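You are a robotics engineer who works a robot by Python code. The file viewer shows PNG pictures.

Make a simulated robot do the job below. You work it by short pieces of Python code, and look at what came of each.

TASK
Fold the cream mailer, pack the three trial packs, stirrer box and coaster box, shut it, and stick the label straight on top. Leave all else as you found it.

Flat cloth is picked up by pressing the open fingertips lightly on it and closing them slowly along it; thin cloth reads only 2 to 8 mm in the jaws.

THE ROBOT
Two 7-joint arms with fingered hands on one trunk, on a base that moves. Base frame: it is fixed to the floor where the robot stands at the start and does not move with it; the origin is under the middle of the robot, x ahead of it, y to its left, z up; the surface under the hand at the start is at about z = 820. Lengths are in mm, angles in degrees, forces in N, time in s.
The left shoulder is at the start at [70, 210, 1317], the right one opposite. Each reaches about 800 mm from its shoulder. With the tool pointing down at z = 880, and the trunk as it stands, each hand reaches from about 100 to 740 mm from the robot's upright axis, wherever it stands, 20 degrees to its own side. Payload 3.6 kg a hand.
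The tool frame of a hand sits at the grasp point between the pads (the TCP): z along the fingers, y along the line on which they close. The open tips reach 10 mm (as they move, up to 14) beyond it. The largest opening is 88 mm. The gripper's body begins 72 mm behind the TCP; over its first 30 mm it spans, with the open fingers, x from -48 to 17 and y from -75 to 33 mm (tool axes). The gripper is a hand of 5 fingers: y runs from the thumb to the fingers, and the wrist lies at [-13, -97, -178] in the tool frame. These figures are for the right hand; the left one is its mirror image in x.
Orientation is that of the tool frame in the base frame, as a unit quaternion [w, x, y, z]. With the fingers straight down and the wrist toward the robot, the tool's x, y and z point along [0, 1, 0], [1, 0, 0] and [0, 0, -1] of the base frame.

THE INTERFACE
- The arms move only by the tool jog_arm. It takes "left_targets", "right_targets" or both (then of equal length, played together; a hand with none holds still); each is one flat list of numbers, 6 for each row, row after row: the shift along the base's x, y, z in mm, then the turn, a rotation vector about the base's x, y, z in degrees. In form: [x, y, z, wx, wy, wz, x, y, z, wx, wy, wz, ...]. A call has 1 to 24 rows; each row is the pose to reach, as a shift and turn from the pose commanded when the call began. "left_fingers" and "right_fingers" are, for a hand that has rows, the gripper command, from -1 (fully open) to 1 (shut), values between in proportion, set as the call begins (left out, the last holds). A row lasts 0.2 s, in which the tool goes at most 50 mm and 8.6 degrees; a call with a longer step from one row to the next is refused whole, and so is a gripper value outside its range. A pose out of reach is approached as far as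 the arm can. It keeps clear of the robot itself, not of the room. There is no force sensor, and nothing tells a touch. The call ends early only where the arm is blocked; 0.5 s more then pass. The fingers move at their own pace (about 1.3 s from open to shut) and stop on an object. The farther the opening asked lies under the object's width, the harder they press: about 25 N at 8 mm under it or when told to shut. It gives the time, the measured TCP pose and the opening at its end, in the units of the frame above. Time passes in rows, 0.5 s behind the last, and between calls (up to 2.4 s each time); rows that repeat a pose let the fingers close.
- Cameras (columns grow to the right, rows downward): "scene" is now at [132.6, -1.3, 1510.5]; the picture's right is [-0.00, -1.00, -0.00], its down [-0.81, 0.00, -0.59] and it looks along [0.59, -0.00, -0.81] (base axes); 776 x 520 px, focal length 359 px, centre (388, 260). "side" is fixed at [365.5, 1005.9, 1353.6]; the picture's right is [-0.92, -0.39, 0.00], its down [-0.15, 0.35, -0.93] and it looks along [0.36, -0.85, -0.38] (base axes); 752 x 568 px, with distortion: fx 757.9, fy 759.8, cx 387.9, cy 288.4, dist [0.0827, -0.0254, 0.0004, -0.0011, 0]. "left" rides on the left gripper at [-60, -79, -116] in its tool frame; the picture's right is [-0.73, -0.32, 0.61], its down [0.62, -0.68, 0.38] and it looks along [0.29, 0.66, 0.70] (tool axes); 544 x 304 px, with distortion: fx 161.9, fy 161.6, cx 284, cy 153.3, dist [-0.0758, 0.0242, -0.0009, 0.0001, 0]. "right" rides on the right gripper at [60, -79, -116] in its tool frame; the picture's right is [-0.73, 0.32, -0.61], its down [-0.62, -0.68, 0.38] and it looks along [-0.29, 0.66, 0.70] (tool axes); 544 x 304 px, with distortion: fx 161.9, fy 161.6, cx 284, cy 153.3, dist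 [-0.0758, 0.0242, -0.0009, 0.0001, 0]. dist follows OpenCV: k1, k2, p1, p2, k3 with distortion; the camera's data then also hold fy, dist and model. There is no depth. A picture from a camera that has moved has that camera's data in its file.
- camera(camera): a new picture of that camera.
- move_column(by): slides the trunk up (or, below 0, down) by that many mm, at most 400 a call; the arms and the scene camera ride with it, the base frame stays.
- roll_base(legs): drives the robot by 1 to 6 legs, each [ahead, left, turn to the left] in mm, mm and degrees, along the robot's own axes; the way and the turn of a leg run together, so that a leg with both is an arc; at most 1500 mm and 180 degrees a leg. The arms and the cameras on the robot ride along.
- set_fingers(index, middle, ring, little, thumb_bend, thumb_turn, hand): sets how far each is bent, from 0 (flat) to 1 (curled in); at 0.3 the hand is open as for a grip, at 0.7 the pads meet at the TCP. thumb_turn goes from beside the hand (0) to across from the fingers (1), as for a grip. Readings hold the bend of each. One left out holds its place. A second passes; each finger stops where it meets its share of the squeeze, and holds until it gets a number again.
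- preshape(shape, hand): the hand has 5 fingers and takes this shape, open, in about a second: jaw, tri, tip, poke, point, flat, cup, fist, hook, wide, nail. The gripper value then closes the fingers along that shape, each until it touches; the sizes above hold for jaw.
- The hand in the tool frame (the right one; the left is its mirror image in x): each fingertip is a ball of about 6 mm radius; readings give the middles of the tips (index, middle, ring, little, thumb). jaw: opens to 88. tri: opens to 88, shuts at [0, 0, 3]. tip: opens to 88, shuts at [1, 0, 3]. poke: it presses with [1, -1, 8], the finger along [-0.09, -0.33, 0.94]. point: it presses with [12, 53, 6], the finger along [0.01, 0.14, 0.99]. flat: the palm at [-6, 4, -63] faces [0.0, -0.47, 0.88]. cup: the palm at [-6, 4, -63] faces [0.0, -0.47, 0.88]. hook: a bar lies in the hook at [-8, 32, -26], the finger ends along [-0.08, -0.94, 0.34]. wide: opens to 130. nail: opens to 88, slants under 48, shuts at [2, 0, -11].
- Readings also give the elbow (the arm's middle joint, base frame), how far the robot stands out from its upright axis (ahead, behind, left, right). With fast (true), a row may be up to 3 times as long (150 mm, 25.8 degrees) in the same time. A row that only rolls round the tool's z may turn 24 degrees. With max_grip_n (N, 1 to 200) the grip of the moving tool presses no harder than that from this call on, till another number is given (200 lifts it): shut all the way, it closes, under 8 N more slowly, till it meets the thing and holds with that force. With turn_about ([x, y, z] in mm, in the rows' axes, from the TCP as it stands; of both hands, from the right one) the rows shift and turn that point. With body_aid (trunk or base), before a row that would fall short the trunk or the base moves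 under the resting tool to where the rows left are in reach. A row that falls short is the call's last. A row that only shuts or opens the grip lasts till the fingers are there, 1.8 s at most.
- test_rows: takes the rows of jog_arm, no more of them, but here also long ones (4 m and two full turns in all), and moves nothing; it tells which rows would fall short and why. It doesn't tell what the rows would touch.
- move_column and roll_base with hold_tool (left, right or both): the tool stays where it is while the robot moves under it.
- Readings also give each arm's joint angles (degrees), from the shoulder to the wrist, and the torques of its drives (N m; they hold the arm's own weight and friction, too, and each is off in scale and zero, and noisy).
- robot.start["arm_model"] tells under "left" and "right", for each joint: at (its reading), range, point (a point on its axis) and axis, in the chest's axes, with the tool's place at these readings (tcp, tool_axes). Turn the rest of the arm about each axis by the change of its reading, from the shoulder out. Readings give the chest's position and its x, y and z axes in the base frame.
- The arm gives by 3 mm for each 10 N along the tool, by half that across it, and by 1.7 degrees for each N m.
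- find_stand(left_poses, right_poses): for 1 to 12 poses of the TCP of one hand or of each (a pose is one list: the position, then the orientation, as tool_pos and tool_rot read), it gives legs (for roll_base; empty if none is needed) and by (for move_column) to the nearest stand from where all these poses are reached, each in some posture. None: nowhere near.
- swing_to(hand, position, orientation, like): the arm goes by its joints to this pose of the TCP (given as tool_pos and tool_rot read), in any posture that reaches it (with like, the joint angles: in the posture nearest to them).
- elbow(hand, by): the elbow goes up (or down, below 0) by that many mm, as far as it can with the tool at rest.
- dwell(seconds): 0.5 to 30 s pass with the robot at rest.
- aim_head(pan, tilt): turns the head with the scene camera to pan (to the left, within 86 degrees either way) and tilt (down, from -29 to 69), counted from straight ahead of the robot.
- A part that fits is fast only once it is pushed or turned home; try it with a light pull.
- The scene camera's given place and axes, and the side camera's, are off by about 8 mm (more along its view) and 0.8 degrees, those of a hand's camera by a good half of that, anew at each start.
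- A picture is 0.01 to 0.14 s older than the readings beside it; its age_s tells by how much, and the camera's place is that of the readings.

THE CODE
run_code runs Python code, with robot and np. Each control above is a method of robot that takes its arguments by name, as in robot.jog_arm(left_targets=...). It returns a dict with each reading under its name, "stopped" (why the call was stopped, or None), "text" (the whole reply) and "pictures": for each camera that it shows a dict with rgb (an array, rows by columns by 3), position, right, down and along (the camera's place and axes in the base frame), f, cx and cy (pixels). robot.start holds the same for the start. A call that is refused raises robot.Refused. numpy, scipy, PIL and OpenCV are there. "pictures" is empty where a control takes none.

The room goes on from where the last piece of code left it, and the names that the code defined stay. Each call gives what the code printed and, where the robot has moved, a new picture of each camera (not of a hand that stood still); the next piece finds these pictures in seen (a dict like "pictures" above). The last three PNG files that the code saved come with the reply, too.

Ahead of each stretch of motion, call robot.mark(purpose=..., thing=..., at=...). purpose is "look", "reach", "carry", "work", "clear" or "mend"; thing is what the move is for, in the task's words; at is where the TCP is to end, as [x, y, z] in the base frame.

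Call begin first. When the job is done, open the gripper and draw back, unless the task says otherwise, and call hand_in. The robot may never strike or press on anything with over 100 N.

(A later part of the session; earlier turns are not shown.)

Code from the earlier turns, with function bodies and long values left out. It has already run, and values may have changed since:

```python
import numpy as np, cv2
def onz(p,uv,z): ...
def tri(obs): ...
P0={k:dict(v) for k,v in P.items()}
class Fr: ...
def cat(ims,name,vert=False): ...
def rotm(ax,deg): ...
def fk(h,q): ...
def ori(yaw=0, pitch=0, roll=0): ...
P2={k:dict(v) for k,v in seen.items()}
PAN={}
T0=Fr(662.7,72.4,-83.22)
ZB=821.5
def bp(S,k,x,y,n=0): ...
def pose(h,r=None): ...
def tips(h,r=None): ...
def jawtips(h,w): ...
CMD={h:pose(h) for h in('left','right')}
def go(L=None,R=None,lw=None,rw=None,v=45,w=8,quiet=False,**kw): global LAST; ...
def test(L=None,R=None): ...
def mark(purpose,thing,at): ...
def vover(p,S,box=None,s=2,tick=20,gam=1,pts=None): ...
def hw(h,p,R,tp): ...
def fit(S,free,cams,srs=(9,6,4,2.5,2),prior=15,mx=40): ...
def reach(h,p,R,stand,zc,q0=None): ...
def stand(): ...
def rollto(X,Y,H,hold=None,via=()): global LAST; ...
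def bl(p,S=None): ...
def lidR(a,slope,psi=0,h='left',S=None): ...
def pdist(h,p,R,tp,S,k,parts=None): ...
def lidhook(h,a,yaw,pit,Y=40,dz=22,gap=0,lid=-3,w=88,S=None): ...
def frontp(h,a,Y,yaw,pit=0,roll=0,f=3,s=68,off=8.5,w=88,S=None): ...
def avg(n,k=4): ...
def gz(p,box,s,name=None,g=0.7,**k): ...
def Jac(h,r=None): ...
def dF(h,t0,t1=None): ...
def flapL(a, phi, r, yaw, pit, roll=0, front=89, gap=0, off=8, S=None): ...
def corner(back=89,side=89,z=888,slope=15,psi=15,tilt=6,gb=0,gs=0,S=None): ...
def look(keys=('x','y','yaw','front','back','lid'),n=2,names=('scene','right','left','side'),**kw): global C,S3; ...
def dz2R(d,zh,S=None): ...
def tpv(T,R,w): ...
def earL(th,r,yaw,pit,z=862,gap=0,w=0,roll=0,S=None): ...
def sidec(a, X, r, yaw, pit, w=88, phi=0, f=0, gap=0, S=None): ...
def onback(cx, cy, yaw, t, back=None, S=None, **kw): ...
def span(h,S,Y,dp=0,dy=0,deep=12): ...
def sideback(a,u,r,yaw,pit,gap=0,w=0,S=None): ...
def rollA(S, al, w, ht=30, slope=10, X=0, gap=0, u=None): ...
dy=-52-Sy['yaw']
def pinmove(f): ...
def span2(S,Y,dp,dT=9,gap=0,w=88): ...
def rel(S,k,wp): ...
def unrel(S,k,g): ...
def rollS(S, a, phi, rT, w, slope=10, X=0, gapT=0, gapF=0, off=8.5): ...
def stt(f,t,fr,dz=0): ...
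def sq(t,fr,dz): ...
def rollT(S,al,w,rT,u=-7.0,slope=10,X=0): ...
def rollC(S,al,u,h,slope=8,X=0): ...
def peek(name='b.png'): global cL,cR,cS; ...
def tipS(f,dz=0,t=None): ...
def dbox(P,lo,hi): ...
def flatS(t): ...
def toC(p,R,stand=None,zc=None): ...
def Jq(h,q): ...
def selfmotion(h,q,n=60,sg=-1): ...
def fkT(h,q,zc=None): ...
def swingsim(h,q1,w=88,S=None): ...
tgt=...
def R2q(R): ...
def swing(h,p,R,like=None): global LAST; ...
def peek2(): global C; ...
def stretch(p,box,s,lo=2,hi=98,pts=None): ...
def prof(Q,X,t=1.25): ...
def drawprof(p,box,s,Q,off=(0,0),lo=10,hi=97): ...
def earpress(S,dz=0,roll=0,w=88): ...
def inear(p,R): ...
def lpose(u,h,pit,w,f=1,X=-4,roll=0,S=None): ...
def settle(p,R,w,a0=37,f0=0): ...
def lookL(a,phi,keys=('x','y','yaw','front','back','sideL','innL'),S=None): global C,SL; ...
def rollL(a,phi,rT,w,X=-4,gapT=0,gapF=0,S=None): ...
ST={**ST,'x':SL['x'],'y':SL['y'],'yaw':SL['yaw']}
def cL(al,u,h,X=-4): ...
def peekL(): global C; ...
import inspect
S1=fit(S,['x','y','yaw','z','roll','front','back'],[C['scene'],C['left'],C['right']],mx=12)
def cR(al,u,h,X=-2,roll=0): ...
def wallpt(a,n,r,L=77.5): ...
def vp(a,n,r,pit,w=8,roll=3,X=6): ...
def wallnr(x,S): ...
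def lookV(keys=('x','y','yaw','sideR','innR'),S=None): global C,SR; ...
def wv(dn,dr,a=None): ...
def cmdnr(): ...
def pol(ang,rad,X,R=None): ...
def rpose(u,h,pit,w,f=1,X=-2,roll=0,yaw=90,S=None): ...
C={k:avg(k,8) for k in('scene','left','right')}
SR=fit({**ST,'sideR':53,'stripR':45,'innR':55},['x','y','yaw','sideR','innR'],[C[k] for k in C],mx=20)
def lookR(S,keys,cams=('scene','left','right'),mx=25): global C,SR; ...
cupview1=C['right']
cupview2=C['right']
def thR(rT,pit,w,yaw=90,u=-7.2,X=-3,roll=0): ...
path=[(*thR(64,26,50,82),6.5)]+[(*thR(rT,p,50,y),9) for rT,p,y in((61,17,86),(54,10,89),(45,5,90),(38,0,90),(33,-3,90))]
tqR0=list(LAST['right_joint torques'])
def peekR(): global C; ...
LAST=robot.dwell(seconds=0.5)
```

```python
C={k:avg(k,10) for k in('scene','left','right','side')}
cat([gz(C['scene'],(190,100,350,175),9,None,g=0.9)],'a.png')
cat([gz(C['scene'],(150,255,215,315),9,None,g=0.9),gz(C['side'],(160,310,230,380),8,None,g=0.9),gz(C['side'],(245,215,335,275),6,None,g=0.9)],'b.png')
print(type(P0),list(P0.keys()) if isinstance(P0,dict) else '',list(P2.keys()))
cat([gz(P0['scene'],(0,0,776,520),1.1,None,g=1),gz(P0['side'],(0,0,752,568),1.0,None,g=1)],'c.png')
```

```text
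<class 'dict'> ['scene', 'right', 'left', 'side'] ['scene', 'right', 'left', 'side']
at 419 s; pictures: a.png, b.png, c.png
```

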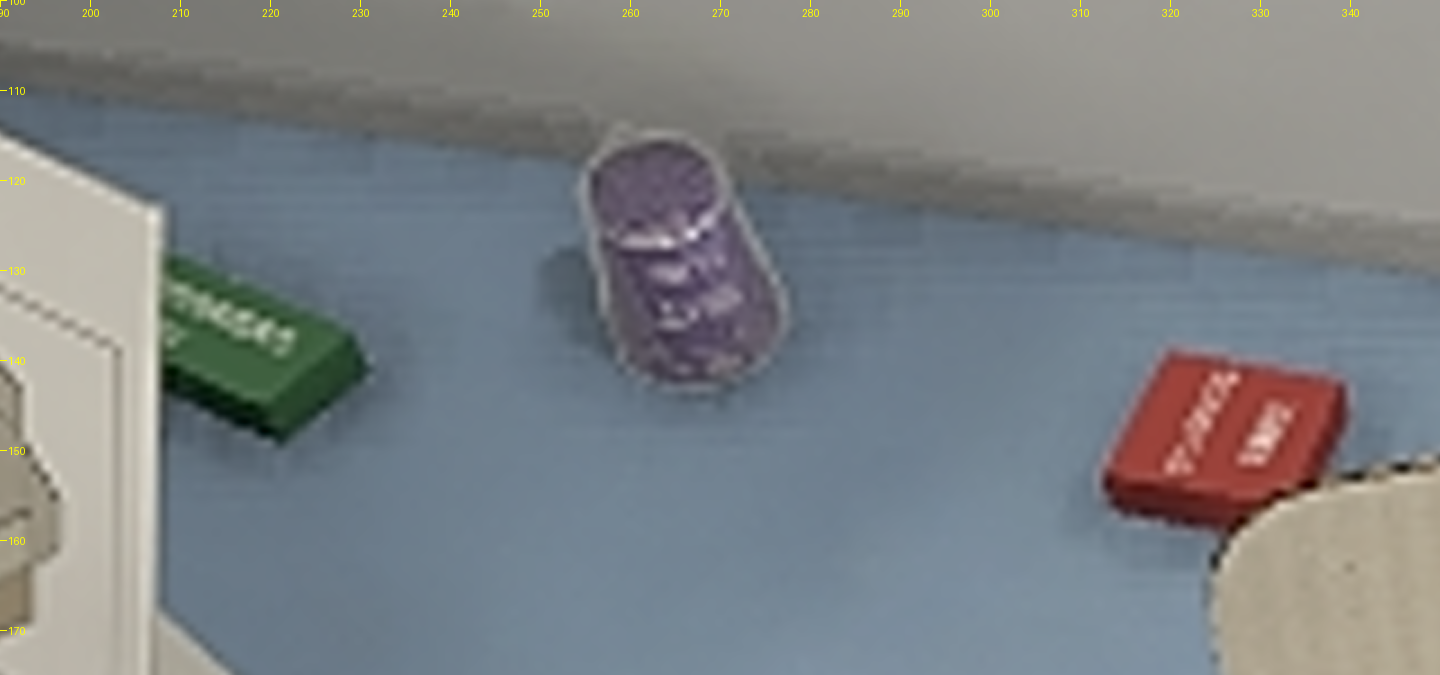

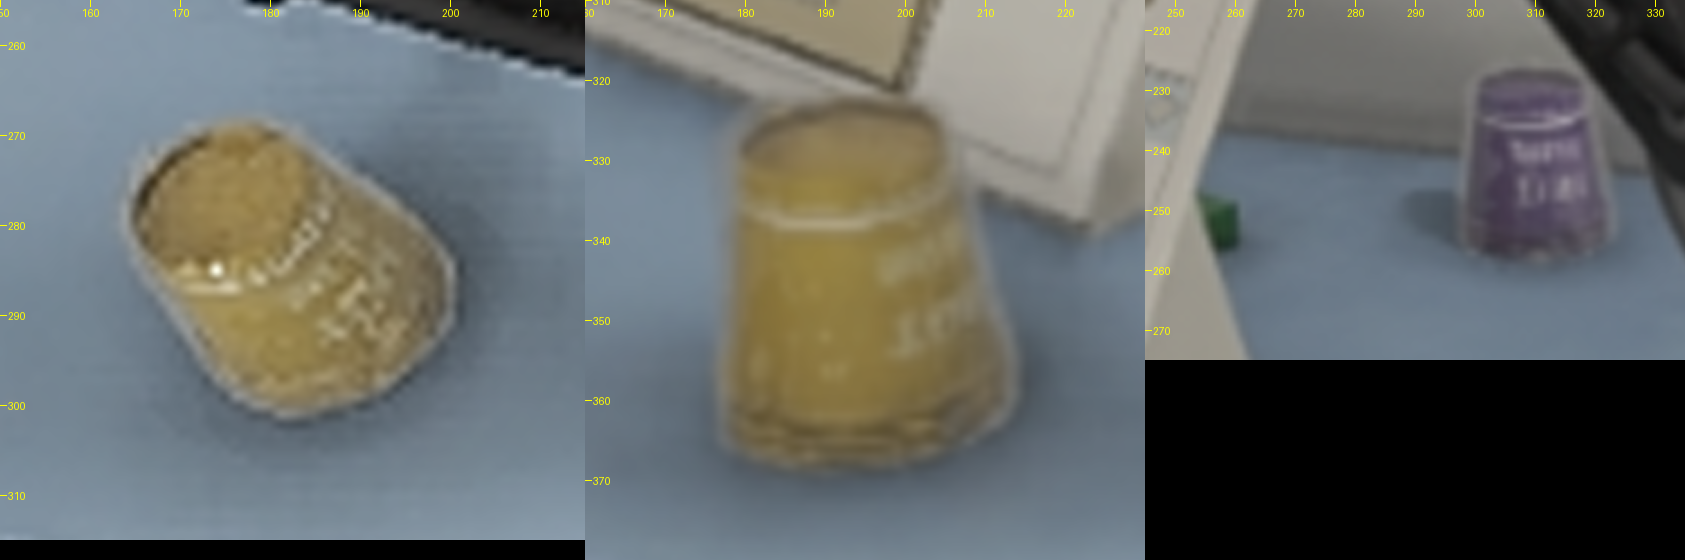

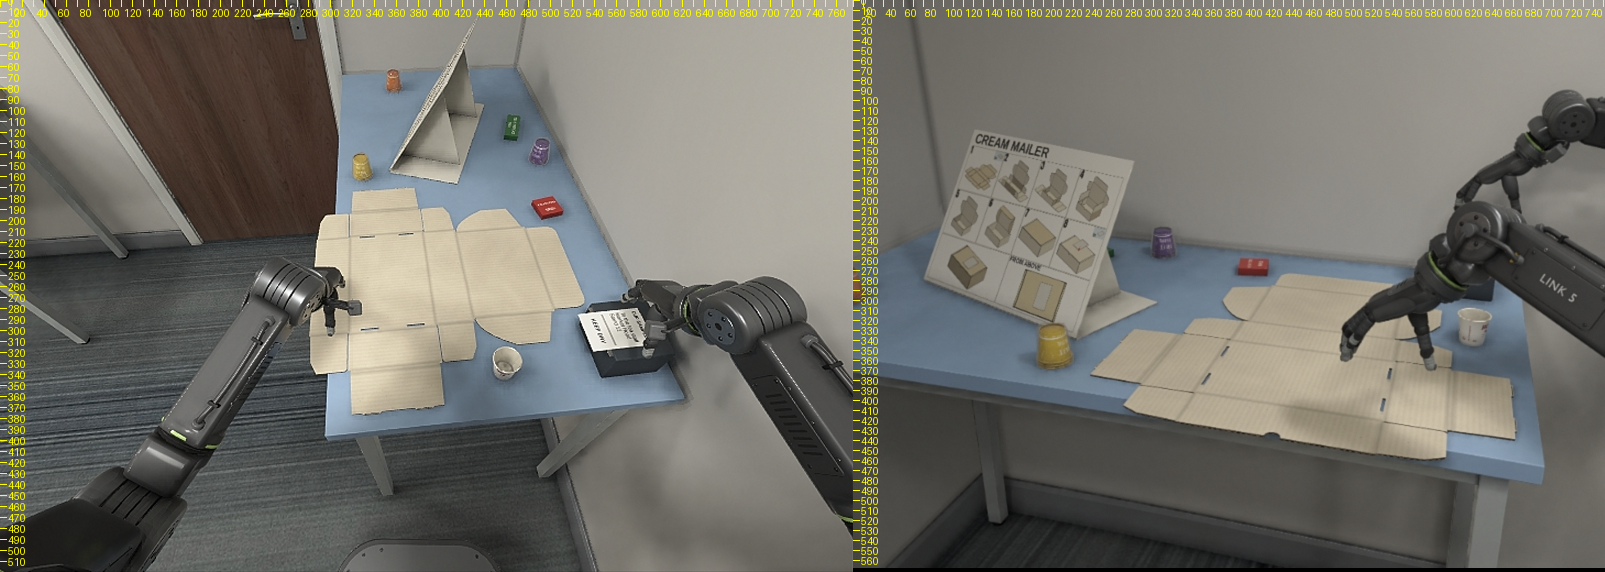

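```python
cat([gz(P0['scene'],(340,10,520,210),5,None,g=0.9),gz(P0['scene'],(445,95,510,160),10,None,g=0.9)],'a.png')
c=C['scene']
print('red',onz(c,[(320,139),(339.6,142.5),(312.3,153),(313,157)],836).round())
print('red foot',onz(c,[(313,157.3),(339.6,146.5)],820).round())
print('green',onz(c,[(229,136.8),(219.5,145.3),(208,128),(208,140.5)],836).round(),onz(c,[(221,149.3),(231,140.8)],820).round())
print('purple',tri([(c,(262.7,121)),(C['side'],(309.5,229.5))]),onz(c,[(267.5,135.5)],820),onz(C['side'],[(310,254.5)],820))
print('yellow',tri([(c,(174.7,277.5)),(C['side'],(192,328))]),onz(c,[(186.5,288.5)],820),onz(C['side'],[(195.5,360)],820))
gz(P2['scene'],(0,0,776,520),1.6,'b.png',g=1)
```

```text
red [[441. 228. 836.]
 [438. 171. 836.]
 [383. 232. 836.]
 [369. 226. 836.]]
red foot [[384. 234. 820.]
 [440. 174. 820.]]
green [[401. 478. 836.]
 [363. 489. 836.]
 [425. 552. 836.]
 [375. 528. 836.]] [[365. 492. 820.]
 [404. 479. 820.]]
purple (array([434.34, 380.37, 876.97]), [array([-0.1, -0. ]), array([0.1, 0.1])]) [[445.01 387.05 820.  ]] [[440.36 384.11 820.  ]]
yellow (array([-56.97, 373.26, 875.44]), [array([0., 0.]), array([-0., -0.])]) [[-53.31 377.94 820.  ]] [[-52.95 375.15 820.  ]]
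at 419 s; pictures: a.png, b.png
```

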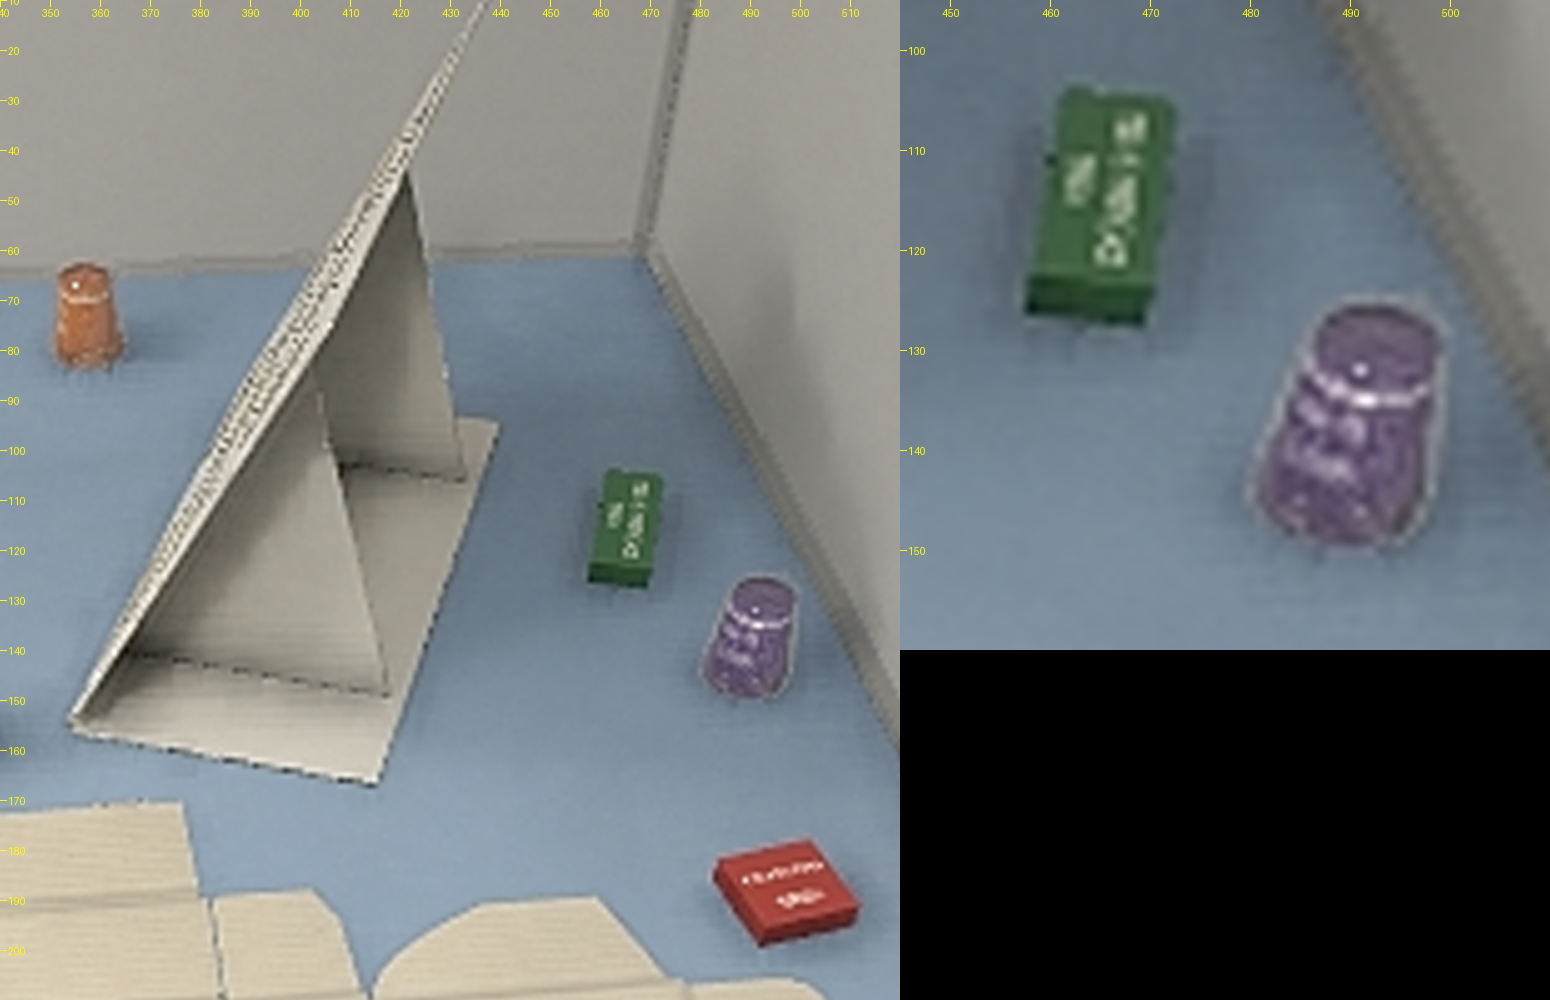

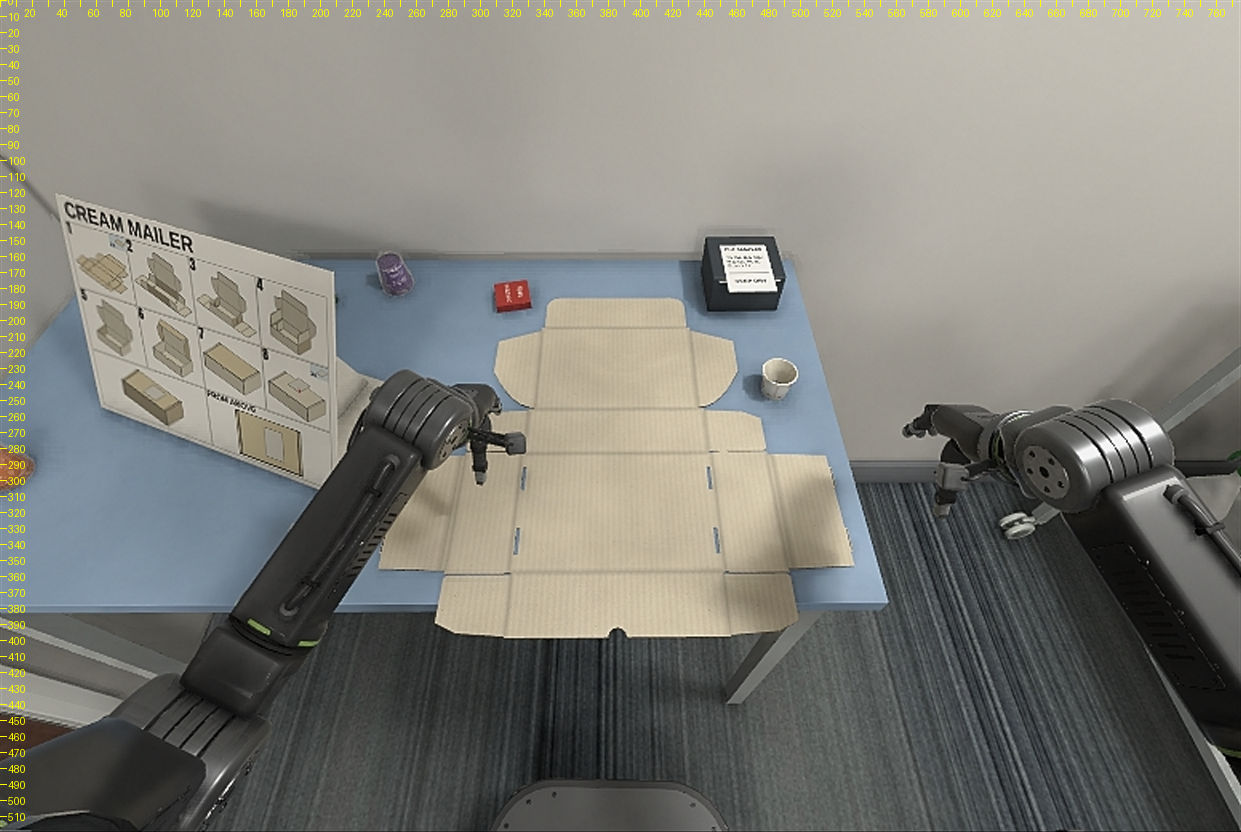

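```python
c=P0['scene']
G=onz(c,[(457.7,122.5),(470,123.7),(472.7,104.8),(461.3,103.5)],836); print('green',G.round(),G.mean(0),onz(c,[(457.5,126.7),(469.3,127.7)],820).round())
print('purple',onz(c,[(492.5,129.8)],875),onz(c,[(489.5,143)],820))
print('orange',onz(c,[(357,65.5)],875),onz(c,[(357.7,79.5)],820))
print('card base',onz(c,[(354,155.5),(415.5,167),(439.7,94.5)],822).round())
print('room corner',onz(c,[(469,61)],820).round())
print('cup',tri([(cupview1,(163,237.5)),(cupview2,(158,241.5))]),onz(cupview1,[(163,237.5)],20),onz(cupview2,[(158,241.5)],20))
F=Fr(*stand())
def ring(x0,x1,y,z): return [F.w([x,yy,z]) for x in np.linspace(x0,x1,2) for yy in(-y,y)]
pts=ring(-100,100,100,150)+ring(-100,100,100,820)
cat([gz(cupview2,(60,0,260,160),4.4,None,pts=pts),gz(C['left'],(340,0,544,240),3,None,pts=pts)],'a.png')
print(np.round(stand(),1))
```

```text
green [[1177. -228.  836.]
 [1171. -267.  836.]
 [1281. -292.  836.]
 [1289. -254.  836.]] [1229.64 -260.32  836.  ] [[1179. -230.  820.]
 [1173. -268.  820.]]
purple [[1079.18 -314.83  875.  ]] [[1091.45 -320.44  820.  ]]
orange [[1475.22  109.12  875.  ]] [[1482.85  110.72  820.  ]]
card base [[1028.  100.  822.]
 [ 975.  -83.  822.]
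 [1372. -189.  822.]]
room corner [[1627. -329.  820.]]
cup (array([ 155.73, -486.57,  -28.88]), [array([-0., -0.]), array([0., 0.])]) [[ 152.11 -482.57   20.  ]] [[ 152.82 -484.85   20.  ]]
[-448.3 -120.4   18. ]
at 419 s; pictures: a.png
```

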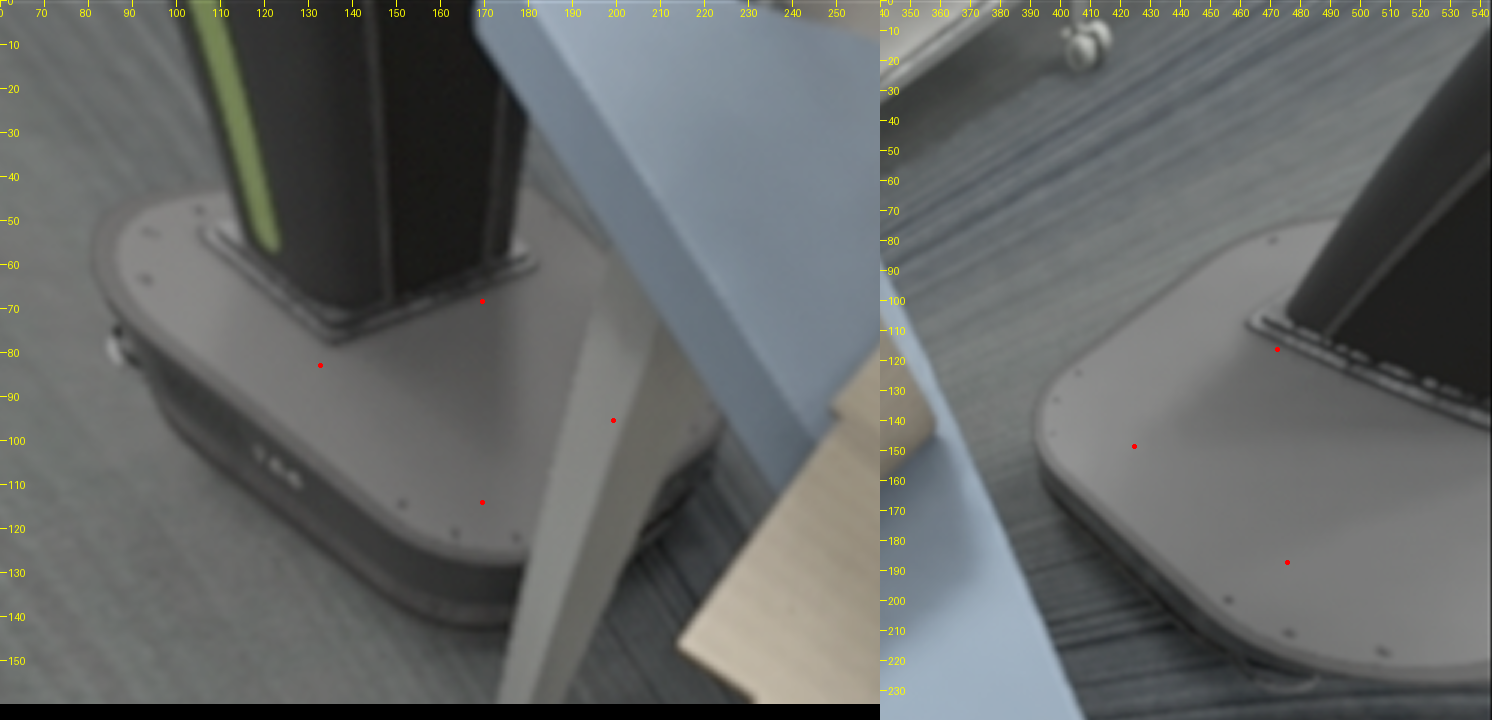

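```python
GT=np.array([T0.l(g) for g in G]); print(GT.round(),GT.mean(0).round(), np.degrees(np.arctan2(*(GT[3]+GT[2]-GT[0]-GT[1])[1::-1])))
print('purple',T0.l([1085,-318,820]).round(),'orange',T0.l([1479,110,820]).round())
print('card base',[T0.l(x).round() for x in ([1028,100,822],[975,-83,822],[1372,-189,822])],'corner',T0.l([1627,-329,820]).round())
c=C['scene']; s=C['side']
print('card top',tri([(c,(208,122.5)),(s,(276,175))]),tri([(c,(67.5,56.5)),(s,(121,130))]))
for z in (180,200,220):
    print(z,[F.l(x).round().tolist() for x in onz(cupview2,[(136,75),(178,58),(110,52)],z)],[F.l(x).round().tolist() for x in onz(C['left'],[(472,106)],z)])
for h in('left','right'):
    q=[0,20,0,30,0,0,0]; p,R,pts,ax=fk(h,q); print(h,pts.round(),np.linalg.norm(pts[3]-pts[1]),np.linalg.norm(pts[5]-pts[3]))
```

```text
[[360. 476. 836.]
 [397. 464. 836.]
 [435. 571. 836.]
 [398. 584. 836.]] [397. 524. 836.] 70.61574463301207
purple [438. 373. 820.] orange [ 59. 815. 820.]
card base [array([ 16., 366., 822.]), array([191., 292., 822.]), array([343., 673., 822.])] corner [512. 910. 820.]
card top (array([ 197.29,  343.57, 1050.53]), [array([1.5, 0.6]), array([-1.4, -0.9])]) (array([ 306.84,  703.74, 1082.04]), [array([-0.4, -0.2]), array([0.3, 0.3])])
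180 [[-108.0, -75.0, 180.0], [-116.0, 168.0, 180.0], [-233.0, -70.0, 180.0]] [[-115.0, -126.0, 180.0]]
200 [[-95.0, -85.0, 200.0], [-103.0, 151.0, 200.0], [-216.0, -81.0, 200.0]] [[-103.0, -121.0, 200.0]]
220 [[-81.0, -96.0, 220.0], [-89.0, 134.0, 220.0], [-199.0, -92.0, 220.0]] [[-91.0, -115.0, 220.0]]
left [[  68.  143.    0.]
 [  67.  211.    0.]
 [  68.  243.  -86.]
 [  97.  316. -288.]
 [ 119.  348. -378.]
 [ 218.  407. -539.]
 [ 246.  423. -583.]] 308.1449062790347 292.6433419880879
right [[  68. -141.    0.]
 [  68. -209.    0.]
 [  68. -241.  -86.]
 [  97. -314. -288.]
 [ 119. -347. -377.]
 [ 218. -406. -538.]
 [ 245. -422. -583.]] 308.12952231875477 292.69224925338204
at 419 s; pictures: none, as the robot has not moved
```

```python
CARD=np.array([(16,366,820),(168,750,820),(322,712,1084),(178,325,1084)],float)
def cardpts():
    a=np.linspace(0,1,25)[:,None,None]; b=np.linspace(0,1,18)[None,:,None]
    P=((CARD[0]*(1-a)+CARD[1]*a)*(1-b)+(CARD[3]*(1-a)+CARD[2]*a)*b).reshape(-1,3)
    S=[]
    for f in(0.17,0.82):
        A=CARD[0]*(1-f)+CARD[1]*f; T=A+((CARD[3]*(1-f)+CARD[2]*f)-A)*0.75; B=A+[170,-70,0]
        for s in np.linspace(0,1,12): S+= [T*(1-s)+B*s,(T*(1-s)+B*s+A)/2]
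    return np.vstack([P,S])
CP=cardpts()
def lidpts(S):
    P=[]
    for k in('lid','tuck','wingL','wingR'):
        V=np.array(PAN[k]); c=V.mean(0)
        for i in range(len(V)):
            for t in np.linspace(0,1,8,endpoint=False):
                e=V[i]*(1-t)+V[(i+1)%len(V)]*t; P+=[bp(S,k,*e),bp(S,k,*((e+c)/2))]
    return np.array(P)
def armS(h,q,stn,zc):
    F=Fr(*stn); p,R,pts,_=fk(h,q); o=np.array([2,-3,zc]); J=np.array([F.w(x+o) for x in pts])
    A=[(*(J[1]*(1-t)+J[3]*t),62) for t in np.linspace(0,1,7)]+[(*(J[3]*(1-t)+J[5]*t),58-14*t) for t in np.linspace(0,1,8)]
    return np.array(A),J,F.w(p+o),F.R@R
def clear(h,q,stn,zc,S,w=88):
    A,J,p,R=armS(h,q,stn,zc); X,r=hw(h,p,R,jawtips(h,w)); X=np.vstack([X,A[:,:3]]); r=np.r_[r,A[:,3]]
    d=lambda P:int((np.linalg.norm(X[:,None]-P[None],axis=2).min(1)-r).min())
    return {'card':d(CP),'lid':d(lidpts(S)),'wall':int((514-X[:,0]-r).min()),'elbow':J[3].round().tolist()}
SB={**ST,'x':15,'y':-90,'yaw':0,'sideR':90,'stripR':90,'innR':90,'front':89,'back':89}
for stn in((-190,230,25),(-160,260,25),(-150,300,20),(-130,260,35),(-130,330,10)):
  for zc in(1319,1230):
    print(stn,zc)
    for nm,p,R,w in(('green',[397,524,834],ori(70.6,0),125),('purple',[438,378,848],ori(50,10),65),('red',[411,200,832],ori(-3,0),80)):
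        m,q=reach('right',np.array(p,float),R,stn,zc); print('   ',nm,round(m),q,clear('right',q,stn,zc,SB,w))
```

```text
(-190, 230, 25) 1319
    green -24 [55, -10, -49, 11, 65, -29, -44] {'card': 10, 'lid': 118, 'wall': 64, 'elbow': [163.0, 243.0, 1164.0]}
    purple 46 [41, 23, -59, 58, 42, -26, 9] {'card': 133, 'lid': -6, 'wall': 18, 'elbow': [188.0, 65.0, 1109.0]}
    red 21 [39, 43, -72, 84, 15, -60, 88] {'card': 155, 'lid': -18, 'wall': 46, 'elbow': [188.0, -37.0, 1137.0]}
(-190, 230, 25) 1230
    green 23 [63, 0, -73, 31, 74, -40, -22] {'card': 39, 'lid': 61, 'wall': 46, 'elbow': [203.0, 209.0, 1099.0]}
    purple 43 [48, 32, -64, 76, 41, -38, 22] {'card': 131, 'lid': -40, 'wall': 19, 'elbow': [215.0, 29.0, 1057.0]}
    red 15 [64, 52, -96, 99, 28, -66, 97] {'card': 156, 'lid': -25, 'wall': 46, 'elbow': [229.0, -56.0, 1135.0]}
(-160, 260, 25) 1319
    green 23 [53, 0, -70, 29, 72, -32, -27] {'card': 38, 'lid': 110, 'wall': 49, 'elbow': [209.0, 228.0, 1143.0]}
    purple 51 [34, 30, -56, 72, 34, -30, 16] {'card': 133, 'lid': -2, 'wall': 19, 'elbow': [202.0, 48.0, 1099.0]}
    red 19 [31, 49, -68, 92, 11, -62, 89] {'card': 161, 'lid': -10, 'wall': 48, 'elbow': [195.0, -45.0, 1136.0]}
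(-160, 260, 25) 1230
    green 36 [59, 13, -77, 57, 63, -42, -2] {'card': 84, 'lid': 50, 'wall': 51, 'elbow': [251.0, 171.0, 1079.0]}
    purple 42 [44, 40, -65, 88, 36, -39, 29] {'card': 131, 'lid': -26, 'wall': 20, 'elbow': [234.0, 14.0, 1058.0]}
    red 14 [59, 59, -93, 107, 24, -67, 98] {'card': 162, 'lid': -16, 'wall': 42, 'elbow': [239.0, -62.0, 1135.0]}
(-150, 300, 20) 1319
    green 26 [51, 3, -72, 40, 67, -34, -22] {'card': 42, 'lid': 114, 'wall': 51, 'elbow': [214.0, 219.0, 1133.0]}
    purple 52 [33, 30, -56, 74, 38, -29, 10] {'card': 133, 'lid': -4, 'wall': 18, 'elbow': [189.0, 56.0, 1096.0]}
    red 22 [30, 49, -66, 93, 11, -59, 85] {'card': 161, 'lid': -23, 'wall': 45, 'elbow': [175.0, -36.0, 1134.0]}
(-150, 300, 20) 1230
    green 37 [59, 14, -78, 63, 63, -43, -2] {'card': 85, 'lid': 58, 'wall': 48, 'elbow': [252.0, 171.0, 1079.0]}
    purple 43 [44, 39, -65, 90, 39, -38, 24] {'card': 130, 'lid': -19, 'wall': 21, 'elbow': [222.0, 26.0, 1056.0]}
    red 16 [56, 59, -90, 108, 23, -65, 93] {'card': 159, 'lid': -29, 'wall': 47, 'elbow': [215.0, -57.0, 1129.0]}
(-130, 260, 35) 1319
    green 45 [44, 22, -67, 62, 49, -36, 3] {'card': 95, 'lid': 98, 'wall': 48, 'elbow': [275.0, 174.0, 1116.0]}
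    purple 49 [21, 43, -49, 88, 20, -32, 35] {'card': 132, 'lid': 22, 'wall': 18, 'elbow': [245.0, 27.0, 1103.0]}
    red 16 [9, 59, -51, 104, 5, -65, 97] {'card': 162, 'lid': 22, 'wall': 46, 'elbow': [231.0, -54.0, 1147.0]}
(-130, 260, 35) 1230
    green 37 [55, 31, -76, 80, 51, -44, 17] {'card': 101, 'lid': 60, 'wall': 54, 'elbow': [315.0, 149.0, 1078.0]}
    purple 40 [34, 55, -60, 104, 25, -40, 46] {'card': 130, 'lid': 6, 'wall': 22, 'elbow': [285.0, 2.0, 1076.0]}
    red 10 [34, 73, -73, 120, 17, -71, 104] {'card': 157, 'lid': 3, 'wall': 48, 'elbow': [272.0, -66.0, 1139.0]}
(-130, 330, 10) 1319
    green 18 [51, -5, -76, 37, 70, -34, -28] {'card': 31, 'lid': 117, 'wall': 52, 'elbow': [203.0, 229.0, 1135.0]}
    purple 46 [37, 23, -62, 71, 43, -30, 2] {'card': 128, 'lid': 0, 'wall': 19, 'elbow': [177.0, 71.0, 1095.0]}
    red 23 [34, 42, -70, 90, 11, -58, 78] {'card': 161, 'lid': -45, 'wall': 47, 'elbow': [152.0, -24.0, 1121.0]}
(-130, 330, 10) 1230
    green 28 [59, 5, -81, 61, 65, -43, -6] {'card': 71, 'lid': 56, 'wall': 56, 'elbow': [238.0, 181.0, 1076.0]}
    purple 42 [47, 32, -68, 88, 42, -39, 17] {'card': 138, 'lid': -21, 'wall': 14, 'elbow': [205.0, 31.0, 1052.0]}
    red 17 [59, 51, -93, 106, 24, -64, 89] {'card': 157, 'lid': -44, 'wall': 53, 'elbow': [195.0, -52.0, 1119.0]}
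at 419 s; pictures: none, as the robot has not moved
```

```python
SB={**ST,'x':15,'y':-160,'yaw':0,'sideR':90,'stripR':90,'innR':90,'front':89,'back':89}
for stn in((-150,400,20),(-140,430,15),(-140,380,25),(-130,450,25)):
  for zc in(1319,):
    print(stn,zc); q=None
    for nm,p,R,w in(('green',[397,524,834],ori(70.6,0),125),('purple',[438,378,848],ori(40,10),65),('red',[411,200,832],ori(-3,0),80),('mid',[200,130,960],ori(-30,0),60),('mid2',[20,20,960],ori(-70,0),60),('box',[10,-150,850],ori(-85,0),60)):
        m,q=reach('right',np.array(p,float),R,stn,zc); print('   ',nm,round(m),q,clear('right',q,stn,zc,SB,w))
```

```text
(-150, 400, 20) 1319
    green 44 [43, 23, -68, 65, 62, -37, -19] {'card': 45, 'lid': 156, 'wall': 57, 'elbow': [216.0, 206.0, 1113.0]}
    purple 52 [23, 42, -49, 84, 30, -29, 22] {'card': 109, 'lid': 37, 'wall': 18, 'elbow': [159.0, 85.0, 1104.0]}
    red 33 [16, 59, -52, 94, 13, -48, 78] {'card': 153, 'lid': 2, 'wall': 47, 'elbow': [136.0, 11.0, 1154.0]}
    mid -14 [9, 94, -72, 144, 3, -77, 133] {'card': 93, 'lid': 79, 'wall': 258, 'elbow': [102.0, -62.0, 1315.0]}
    mid2 -23 [49, 112, -147, 144, -18, -74, 172] {'card': 241, 'lid': 54, 'wall': 451, 'elbow': [1.0, -80.0, 1367.0]}
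    box -13 [-45, 92, -67, 106, 164, 50, 36] {'card': 256, 'lid': 38, 'wall': 361, 'elbow': [90.0, -66.0, 1300.0]}
(-140, 430, 15) 1319
    green 43 [43, 22, -69, 66, 64, -38, -22] {'card': 39, 'lid': 155, 'wall': 55, 'elbow': [207.0, 210.0, 1112.0]}
    purple 52 [25, 40, -50, 84, 35, -29, 14] {'card': 98, 'lid': 40, 'wall': 15, 'elbow': [147.0, 101.0, 1102.0]}
    red 35 [19, 57, -54, 92, 15, -46, 73] {'card': 150, 'lid': 12, 'wall': 48, 'elbow': [120.0, 27.0, 1149.0]}
    mid -6 [11, 96, -72, 144, 2, -73, 129] {'card': 90, 'lid': 83, 'wall': 260, 'elbow': [69.0, -52.0, 1326.0]}
    mid2 -12 [53, 118, -144, 144, -16, -71, 162] {'card': 235, 'lid': 58, 'wall': 452, 'elbow': [-59.0, -57.0, 1378.0]}
    box -11 [-66, 96, -45, 102, 164, 46, 35] {'card': 255, 'lid': 44, 'wall': 372, 'elbow': [80.0, -49.0, 1306.0]}
(-140, 380, 25) 1319
    green 44 [40, 28, -66, 71, 56, -37, -10] {'card': 66, 'lid': 153, 'wall': 55, 'elbow': [237.0, 188.0, 1110.0]}
    purple 51 [19, 46, -48, 90, 21, -30, 35] {'card': 117, 'lid': 48, 'wall': 19, 'elbow': [184.0, 70.0, 1110.0]}
    red 31 [8, 63, -47, 99, 9, -50, 86] {'card': 159, 'lid': 9, 'wall': 40, 'elbow': [162.0, -4.0, 1166.0]}
    mid -29 [10, 93, -80, 144, -3, -79, 141] {'card': 95, 'lid': 74, 'wall': 249, 'elbow': [149.0, -59.0, 1308.0]}
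    mid2 -37 [46, 117, -147, 144, -15, -66, 172] {'card': 245, 'lid': 46, 'wall': 417, 'elbow': [34.0, -82.0, 1389.0]}
    box 26 [-20, 88, -95, 108, -11, -55, -143] {'card': 245, 'lid': 8, 'wall': 324, 'elbow': [127.0, -67.0, 1283.0]}
(-130, 450, 25) 1319
    green 45 [34, 39, -63, 82, 58, -36, -11] {'card': 61, 'lid': 159, 'wall': 55, 'elbow': [235.0, 195.0, 1116.0]}
    purple 51 [13, 57, -47, 93, 23, -22, 37] {'card': 110, 'lid': 80, 'wall': 14, 'elbow': [182.0, 90.0, 1144.0]}
    red 41 [-2, 71, -43, 98, 8, -40, 91] {'card': 151, 'lid': 54, 'wall': 45, 'elbow': [158.0, 37.0, 1200.0]}
    mid -6 [29, 108, -107, 144, -13, -65, 145] {'card': 90, 'lid': 82, 'wall': 261, 'elbow': [113.0, -2.0, 1375.0]}
    mid2 -13 [44, 125, -147, 141, -19, -62, 172] {'card': 222, 'lid': 52, 'wall': 429, 'elbow': [14.0, -4.0, 1420.0]}
    box 36 [-23, 86, -99, 94, -19, -45, -131] {'card': 217, 'lid': 14, 'wall': 322, 'elbow': [130.0, 1.0, 1275.0]}
at 419 s; pictures: none, as the robot has not moved
```

```python
ST.update(sideR=90,stripR=90,innR=90,feR=90,beR=90)
ST=fit(ST,['x','y','yaw','front','back'],[C['scene'],C['left'],C['right']],mx=12); print(ST)
F=Fr(*stand()); off=F.l([ST['x'],ST['y'],0])[:2]; dy=ST['yaw']-stand()[2]; print(off,dy)
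H=0-dy; tgt=np.array([15,-155.])-rotm([0,0,1],H)[:2,:2]@off; print(tgt,H)
mark('carry','cream mailer',[15,-288,858])
go(L=[(pose('left')[0]+[0,0,7],pose('left')[1])],R=[(pose('right')[0]+[0,0,7],pose('right')[1])],v=4)
C={k:avg(k,3) for k in('scene','left','right')}
S1=fit({**ST,'z':6},['x','y','yaw','z','tilt','roll'],[C['scene'],C['left'],C['right']],mx=12); print(S1)
```

```text
Traceback (most recent call last):
  File "code240", line 2, in <module>
    ST=fit(ST,['x','y','yaw','front','back'],[C['scene'],C['left'],C['right']],mx=12); print(ST)
  File "code28", line 5, in fit
    Q=_fit(S,free,cams,srs,prior)
  File "code15", line 51, in fit
    S=dict(S); S0=dict(S); base=np.r_[armS('left'),armS('right')]
                                      ~~~~^^^^^^^^
TypeError: armS() missing 3 required positional arguments: 'q', 'stn', and 'zc'
at 419 s; pictures: none, as the robot has not moved
```

```python
import linecache,re
armQ=armS
exec(inspect.getsource(clear).replace('armS(','armQ('))
for k in sorted([k for k in linecache.cache if re.fullmatch(r'code\d+',k)],key=lambda s:int(s[4:])):
    L=linecache.getlines(k)
    for i,l in enumerate(L):
        if l.startswith('def armS(') and 'stn' not in l:
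            j=i+1
            while j<len(L) and L[j].startswith((' ','\t')): j+=1
            src=''.join(L[i:j]); print(k,src)
exec(src)
alld={}
for k in [k for k in linecache.cache if re.fullmatch(r'code\d+',k)]:
    for l in linecache.getlines(k):
        m=re.match(r'def (\w+)\(',l)
        if m: alld.setdefault(m.group(1),[]).append(int(k[4:]))
print({k:v for k,v in alld.items() if max(v)>195 and min(v)<196})
print(sorted(alld))
```

```text
code15 def armS(h,r=None):
    r=r or LAST; pp,R=pose(h,r); Sp=handS(h,r[h+'_fingertips']); X=pp+Sp[:,:3]@R.T
    Wp=pp+R@np.array([13 if h=='left' else -13,-97,-178]); El=T0.l(r[h+'_elbow'])
    sh=T0.l(np.array(r['chest position'])+np.array([67.5,210 if h=='left' else -210,0])@np.array(r['chest axes']))
    A=np.r_[np.linspace(Wp,El,12),np.linspace(El,sh,10)]
    return np.r_[np.c_[X,Sp[:,3]],np.c_[A,np.full(len(A),48)]]

{'armS': [15, 238], 'lookR': [138, 207, 218]}
['Jac', 'Jq', 'KD', 'R2q', 'about', 'ang', 'arc', 'armS', 'at', 'avg', 'backp', 'backp2', 'bl', 'bo', 'boxT', 'boxpolys', 'bp', 'bw', 'bwp', 'cL', 'cR', 'cam', 'camR', 'cardpts', 'cat', 'chk', 'clear', 'cmdnr', 'corner', 'corr', 'dF', 'dbox', 'drawprof', 'dz2R', 'earL', 'earback', 'earfront', 'earpress', 'edgepts', 'eul', 'fit', 'fk', 'fkT', 'flapL', 'flat', 'flatS', 'frontp', 'fwall', 'go', 'gv', 'gz', 'handS', 'hh', 'hw', 'ik', 'ik_all', 'inear', 'inpoly', 'interp', 'iscrease', 'jawtips', 'kpfit', 'legto', 'lidR', 'lidhook', 'lidpts', 'look', 'lookL', 'lookR', 'lookV', 'lpose', 'mark', 'mirror', 'near', 'onback', 'onz', 'ori', 'ortho', 'overlay', 'pdist', 'peek', 'peek2', 'peekL', 'peekR', 'pinmove', 'plan', 'plane', 'pol', 'polydist', 'pose', 'prep', 'prof', 'proj', 'q2R', 'ray', 'reach', 'rel', 'res', 'ride', 'ring', 'rollA', 'rollC', 'rollL', 'rollS', 'rollT',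 'rollto', 'rotm', 'rp', 'rpose', 'rt', 'selfmotion', 'settle', 'shake', 'sideS', 'sideback', 'sidec', 'sidep', 'slerp', 'snap', 'span', 'span2', 'sq', 'stand', 'status', 'stretch', 'stt', 'swing', 'swingsim', 'swung', 'template', 'test', 'thR', 'tipS', 'tips', 'toC', 'tpv', 'tri', 'trunkS', 'unpack', 'unrel', 'visible', 'vover', 'vp', 'wallnr', 'wallpt', 'wv', 'zoom']
at 419 s; pictures: none, as the robot has not moved
```

```python
ST=fit(ST,['x','y','yaw','front','back'],[C['scene'],C['left'],C['right']],mx=12); print(ST)
F=Fr(*stand()); off=F.l([ST['x'],ST['y'],0])[:2]; dy=ST['yaw']-stand()[2]; print(off,dy)
H=0-dy; tgt=np.array([15,-155.])-rotm([0,0,1],H)[:2,:2]@off; print(tgt,H)
mark('carry','cream mailer',[15,-288,858])
go(L=[(CMD['left'][0]+[0,0,9],CMD['left'][1])],R=[(CMD['right'][0]+[0,0,10],CMD['right'][1])],v=5)
C={k:avg(k,3) for k in('scene','left','right')}
S1=fit({**ST,'z':7},['x','y','yaw','z','tilt','roll'],[C['scene'],C['left'],C['right']],mx=12); print(S1)
```

```text
{'x': 13.5, 'y': -88.3, 'yaw': 25.0, 'front': 88.5, 'feL': 90, 'feR': 90, 'back': 89.1, 'lid': -2.4, 'beR': 90, 'sideR': 90, 'stripR': 90, 'innR': 90, 'beL': 90, 'tilt': 0, 'z': 0, 'roll': 0, 'sideL': 90, 'innL': 90, 'stripL': 90}
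[ 449.04 -112.3 ] 6.980000000000004
[-417.06   11.03] -6.980000000000004
left p [-44.5  24.5 860.4] ypr [-72.2  -4.1   0.1] err [-2.   2.5 -0.1] [ 0.1 -0.   0.2] w 1.8 q [88, 11, -145, 87, -17, 8, 96]
right p [  63.9 -206.2  856.9] ypr [115.6  -4.    0. ] err [-0.1 -0.  -1.6] [0.  0.1 0.8] w 10.7 q [75, 46, -122, 76, -43, 41, 81]
{'x': 12.9, 'y': -88.1, 'yaw': 24.8, 'front': 88.5, 'feL': 90, 'feR': 90, 'back': 89.1, 'lid': -2.4, 'beR': 90, 'sideR': 90, 'stripR': 90, 'innR': 90, 'beL': 90, 'tilt': 0.9, 'z': 9.3, 'roll': 0.5, 'sideL': 90, 'innL': 90, 'stripL': 90}
at 420 s; pictures: scene, right, left, side
```

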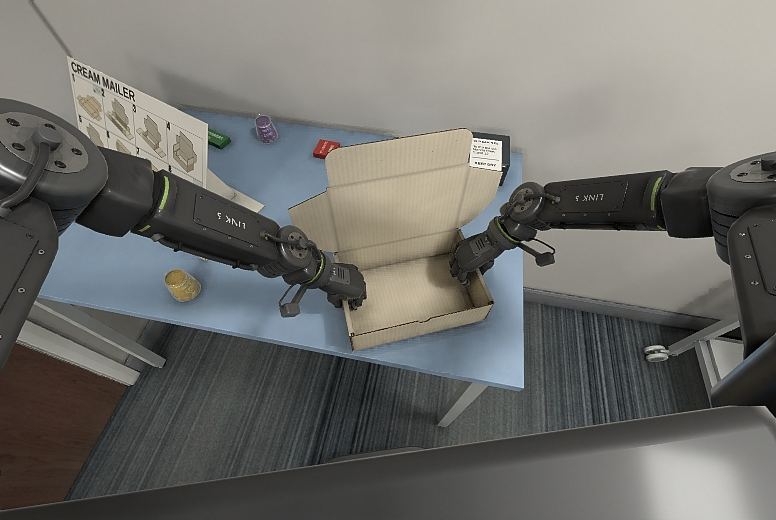

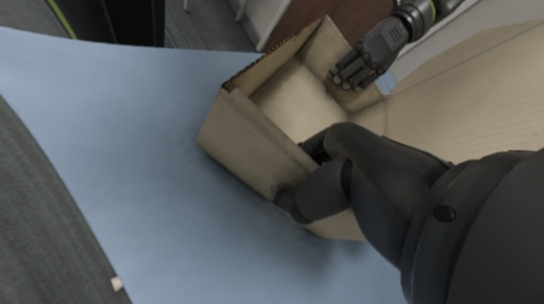

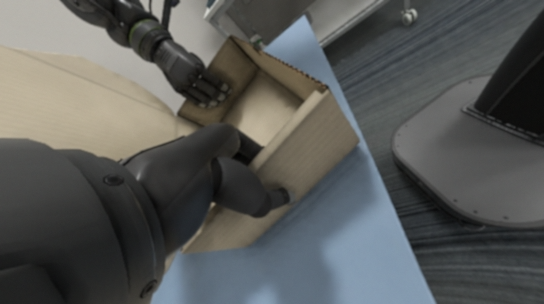

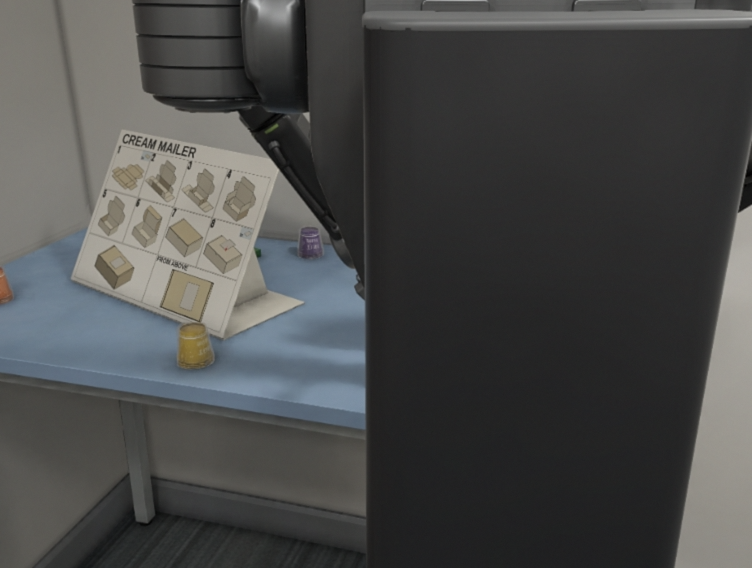

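```python
relS=(Fr(*stand()).l([S1['x'],S1['y'],0]),S1['yaw']-stand()[2])
rollto(-417,11,-7)
st=stand(); pb=Fr(*st).w(relS[0]); ST.update(x=pb[0],y=pb[1],yaw=st[2]+relS[1])
C={k:avg(k,3) for k in('scene','left','right')}
S1=fit({**ST,'z':8},['x','y','yaw','z','tilt','roll'],[C['scene'],C['left'],C['right']],mx=12); print(S1)
tab=[(-125,-322.5,820),(514,-322.5,820),(-125,0,820),(-125,200,820),(200,-322.5,820),(-55,375,875),(438,378,875),(411,200,836)]
vover(C['scene'],S1,(100,60,620,440),2.6,pts=tab).save('a.png')
```

```text
stand [-420.7    8.9   -6.8] None
{'x': 15.1, 'y': -156.6, 'yaw': -0.2, 'front': 88.5, 'feL': 90, 'feR': 90, 'back': 89.1, 'lid': -2.4, 'beR': 90, 'sideR': 90, 'stripR': 90, 'innR': 90, 'beL': 90, 'tilt': 1.0, 'z': 9.2, 'roll': 0.3, 'sideL': 90, 'innL': 90, 'stripL': 90}
at 422 s; pictures: scene, right, left, side, a.png
```

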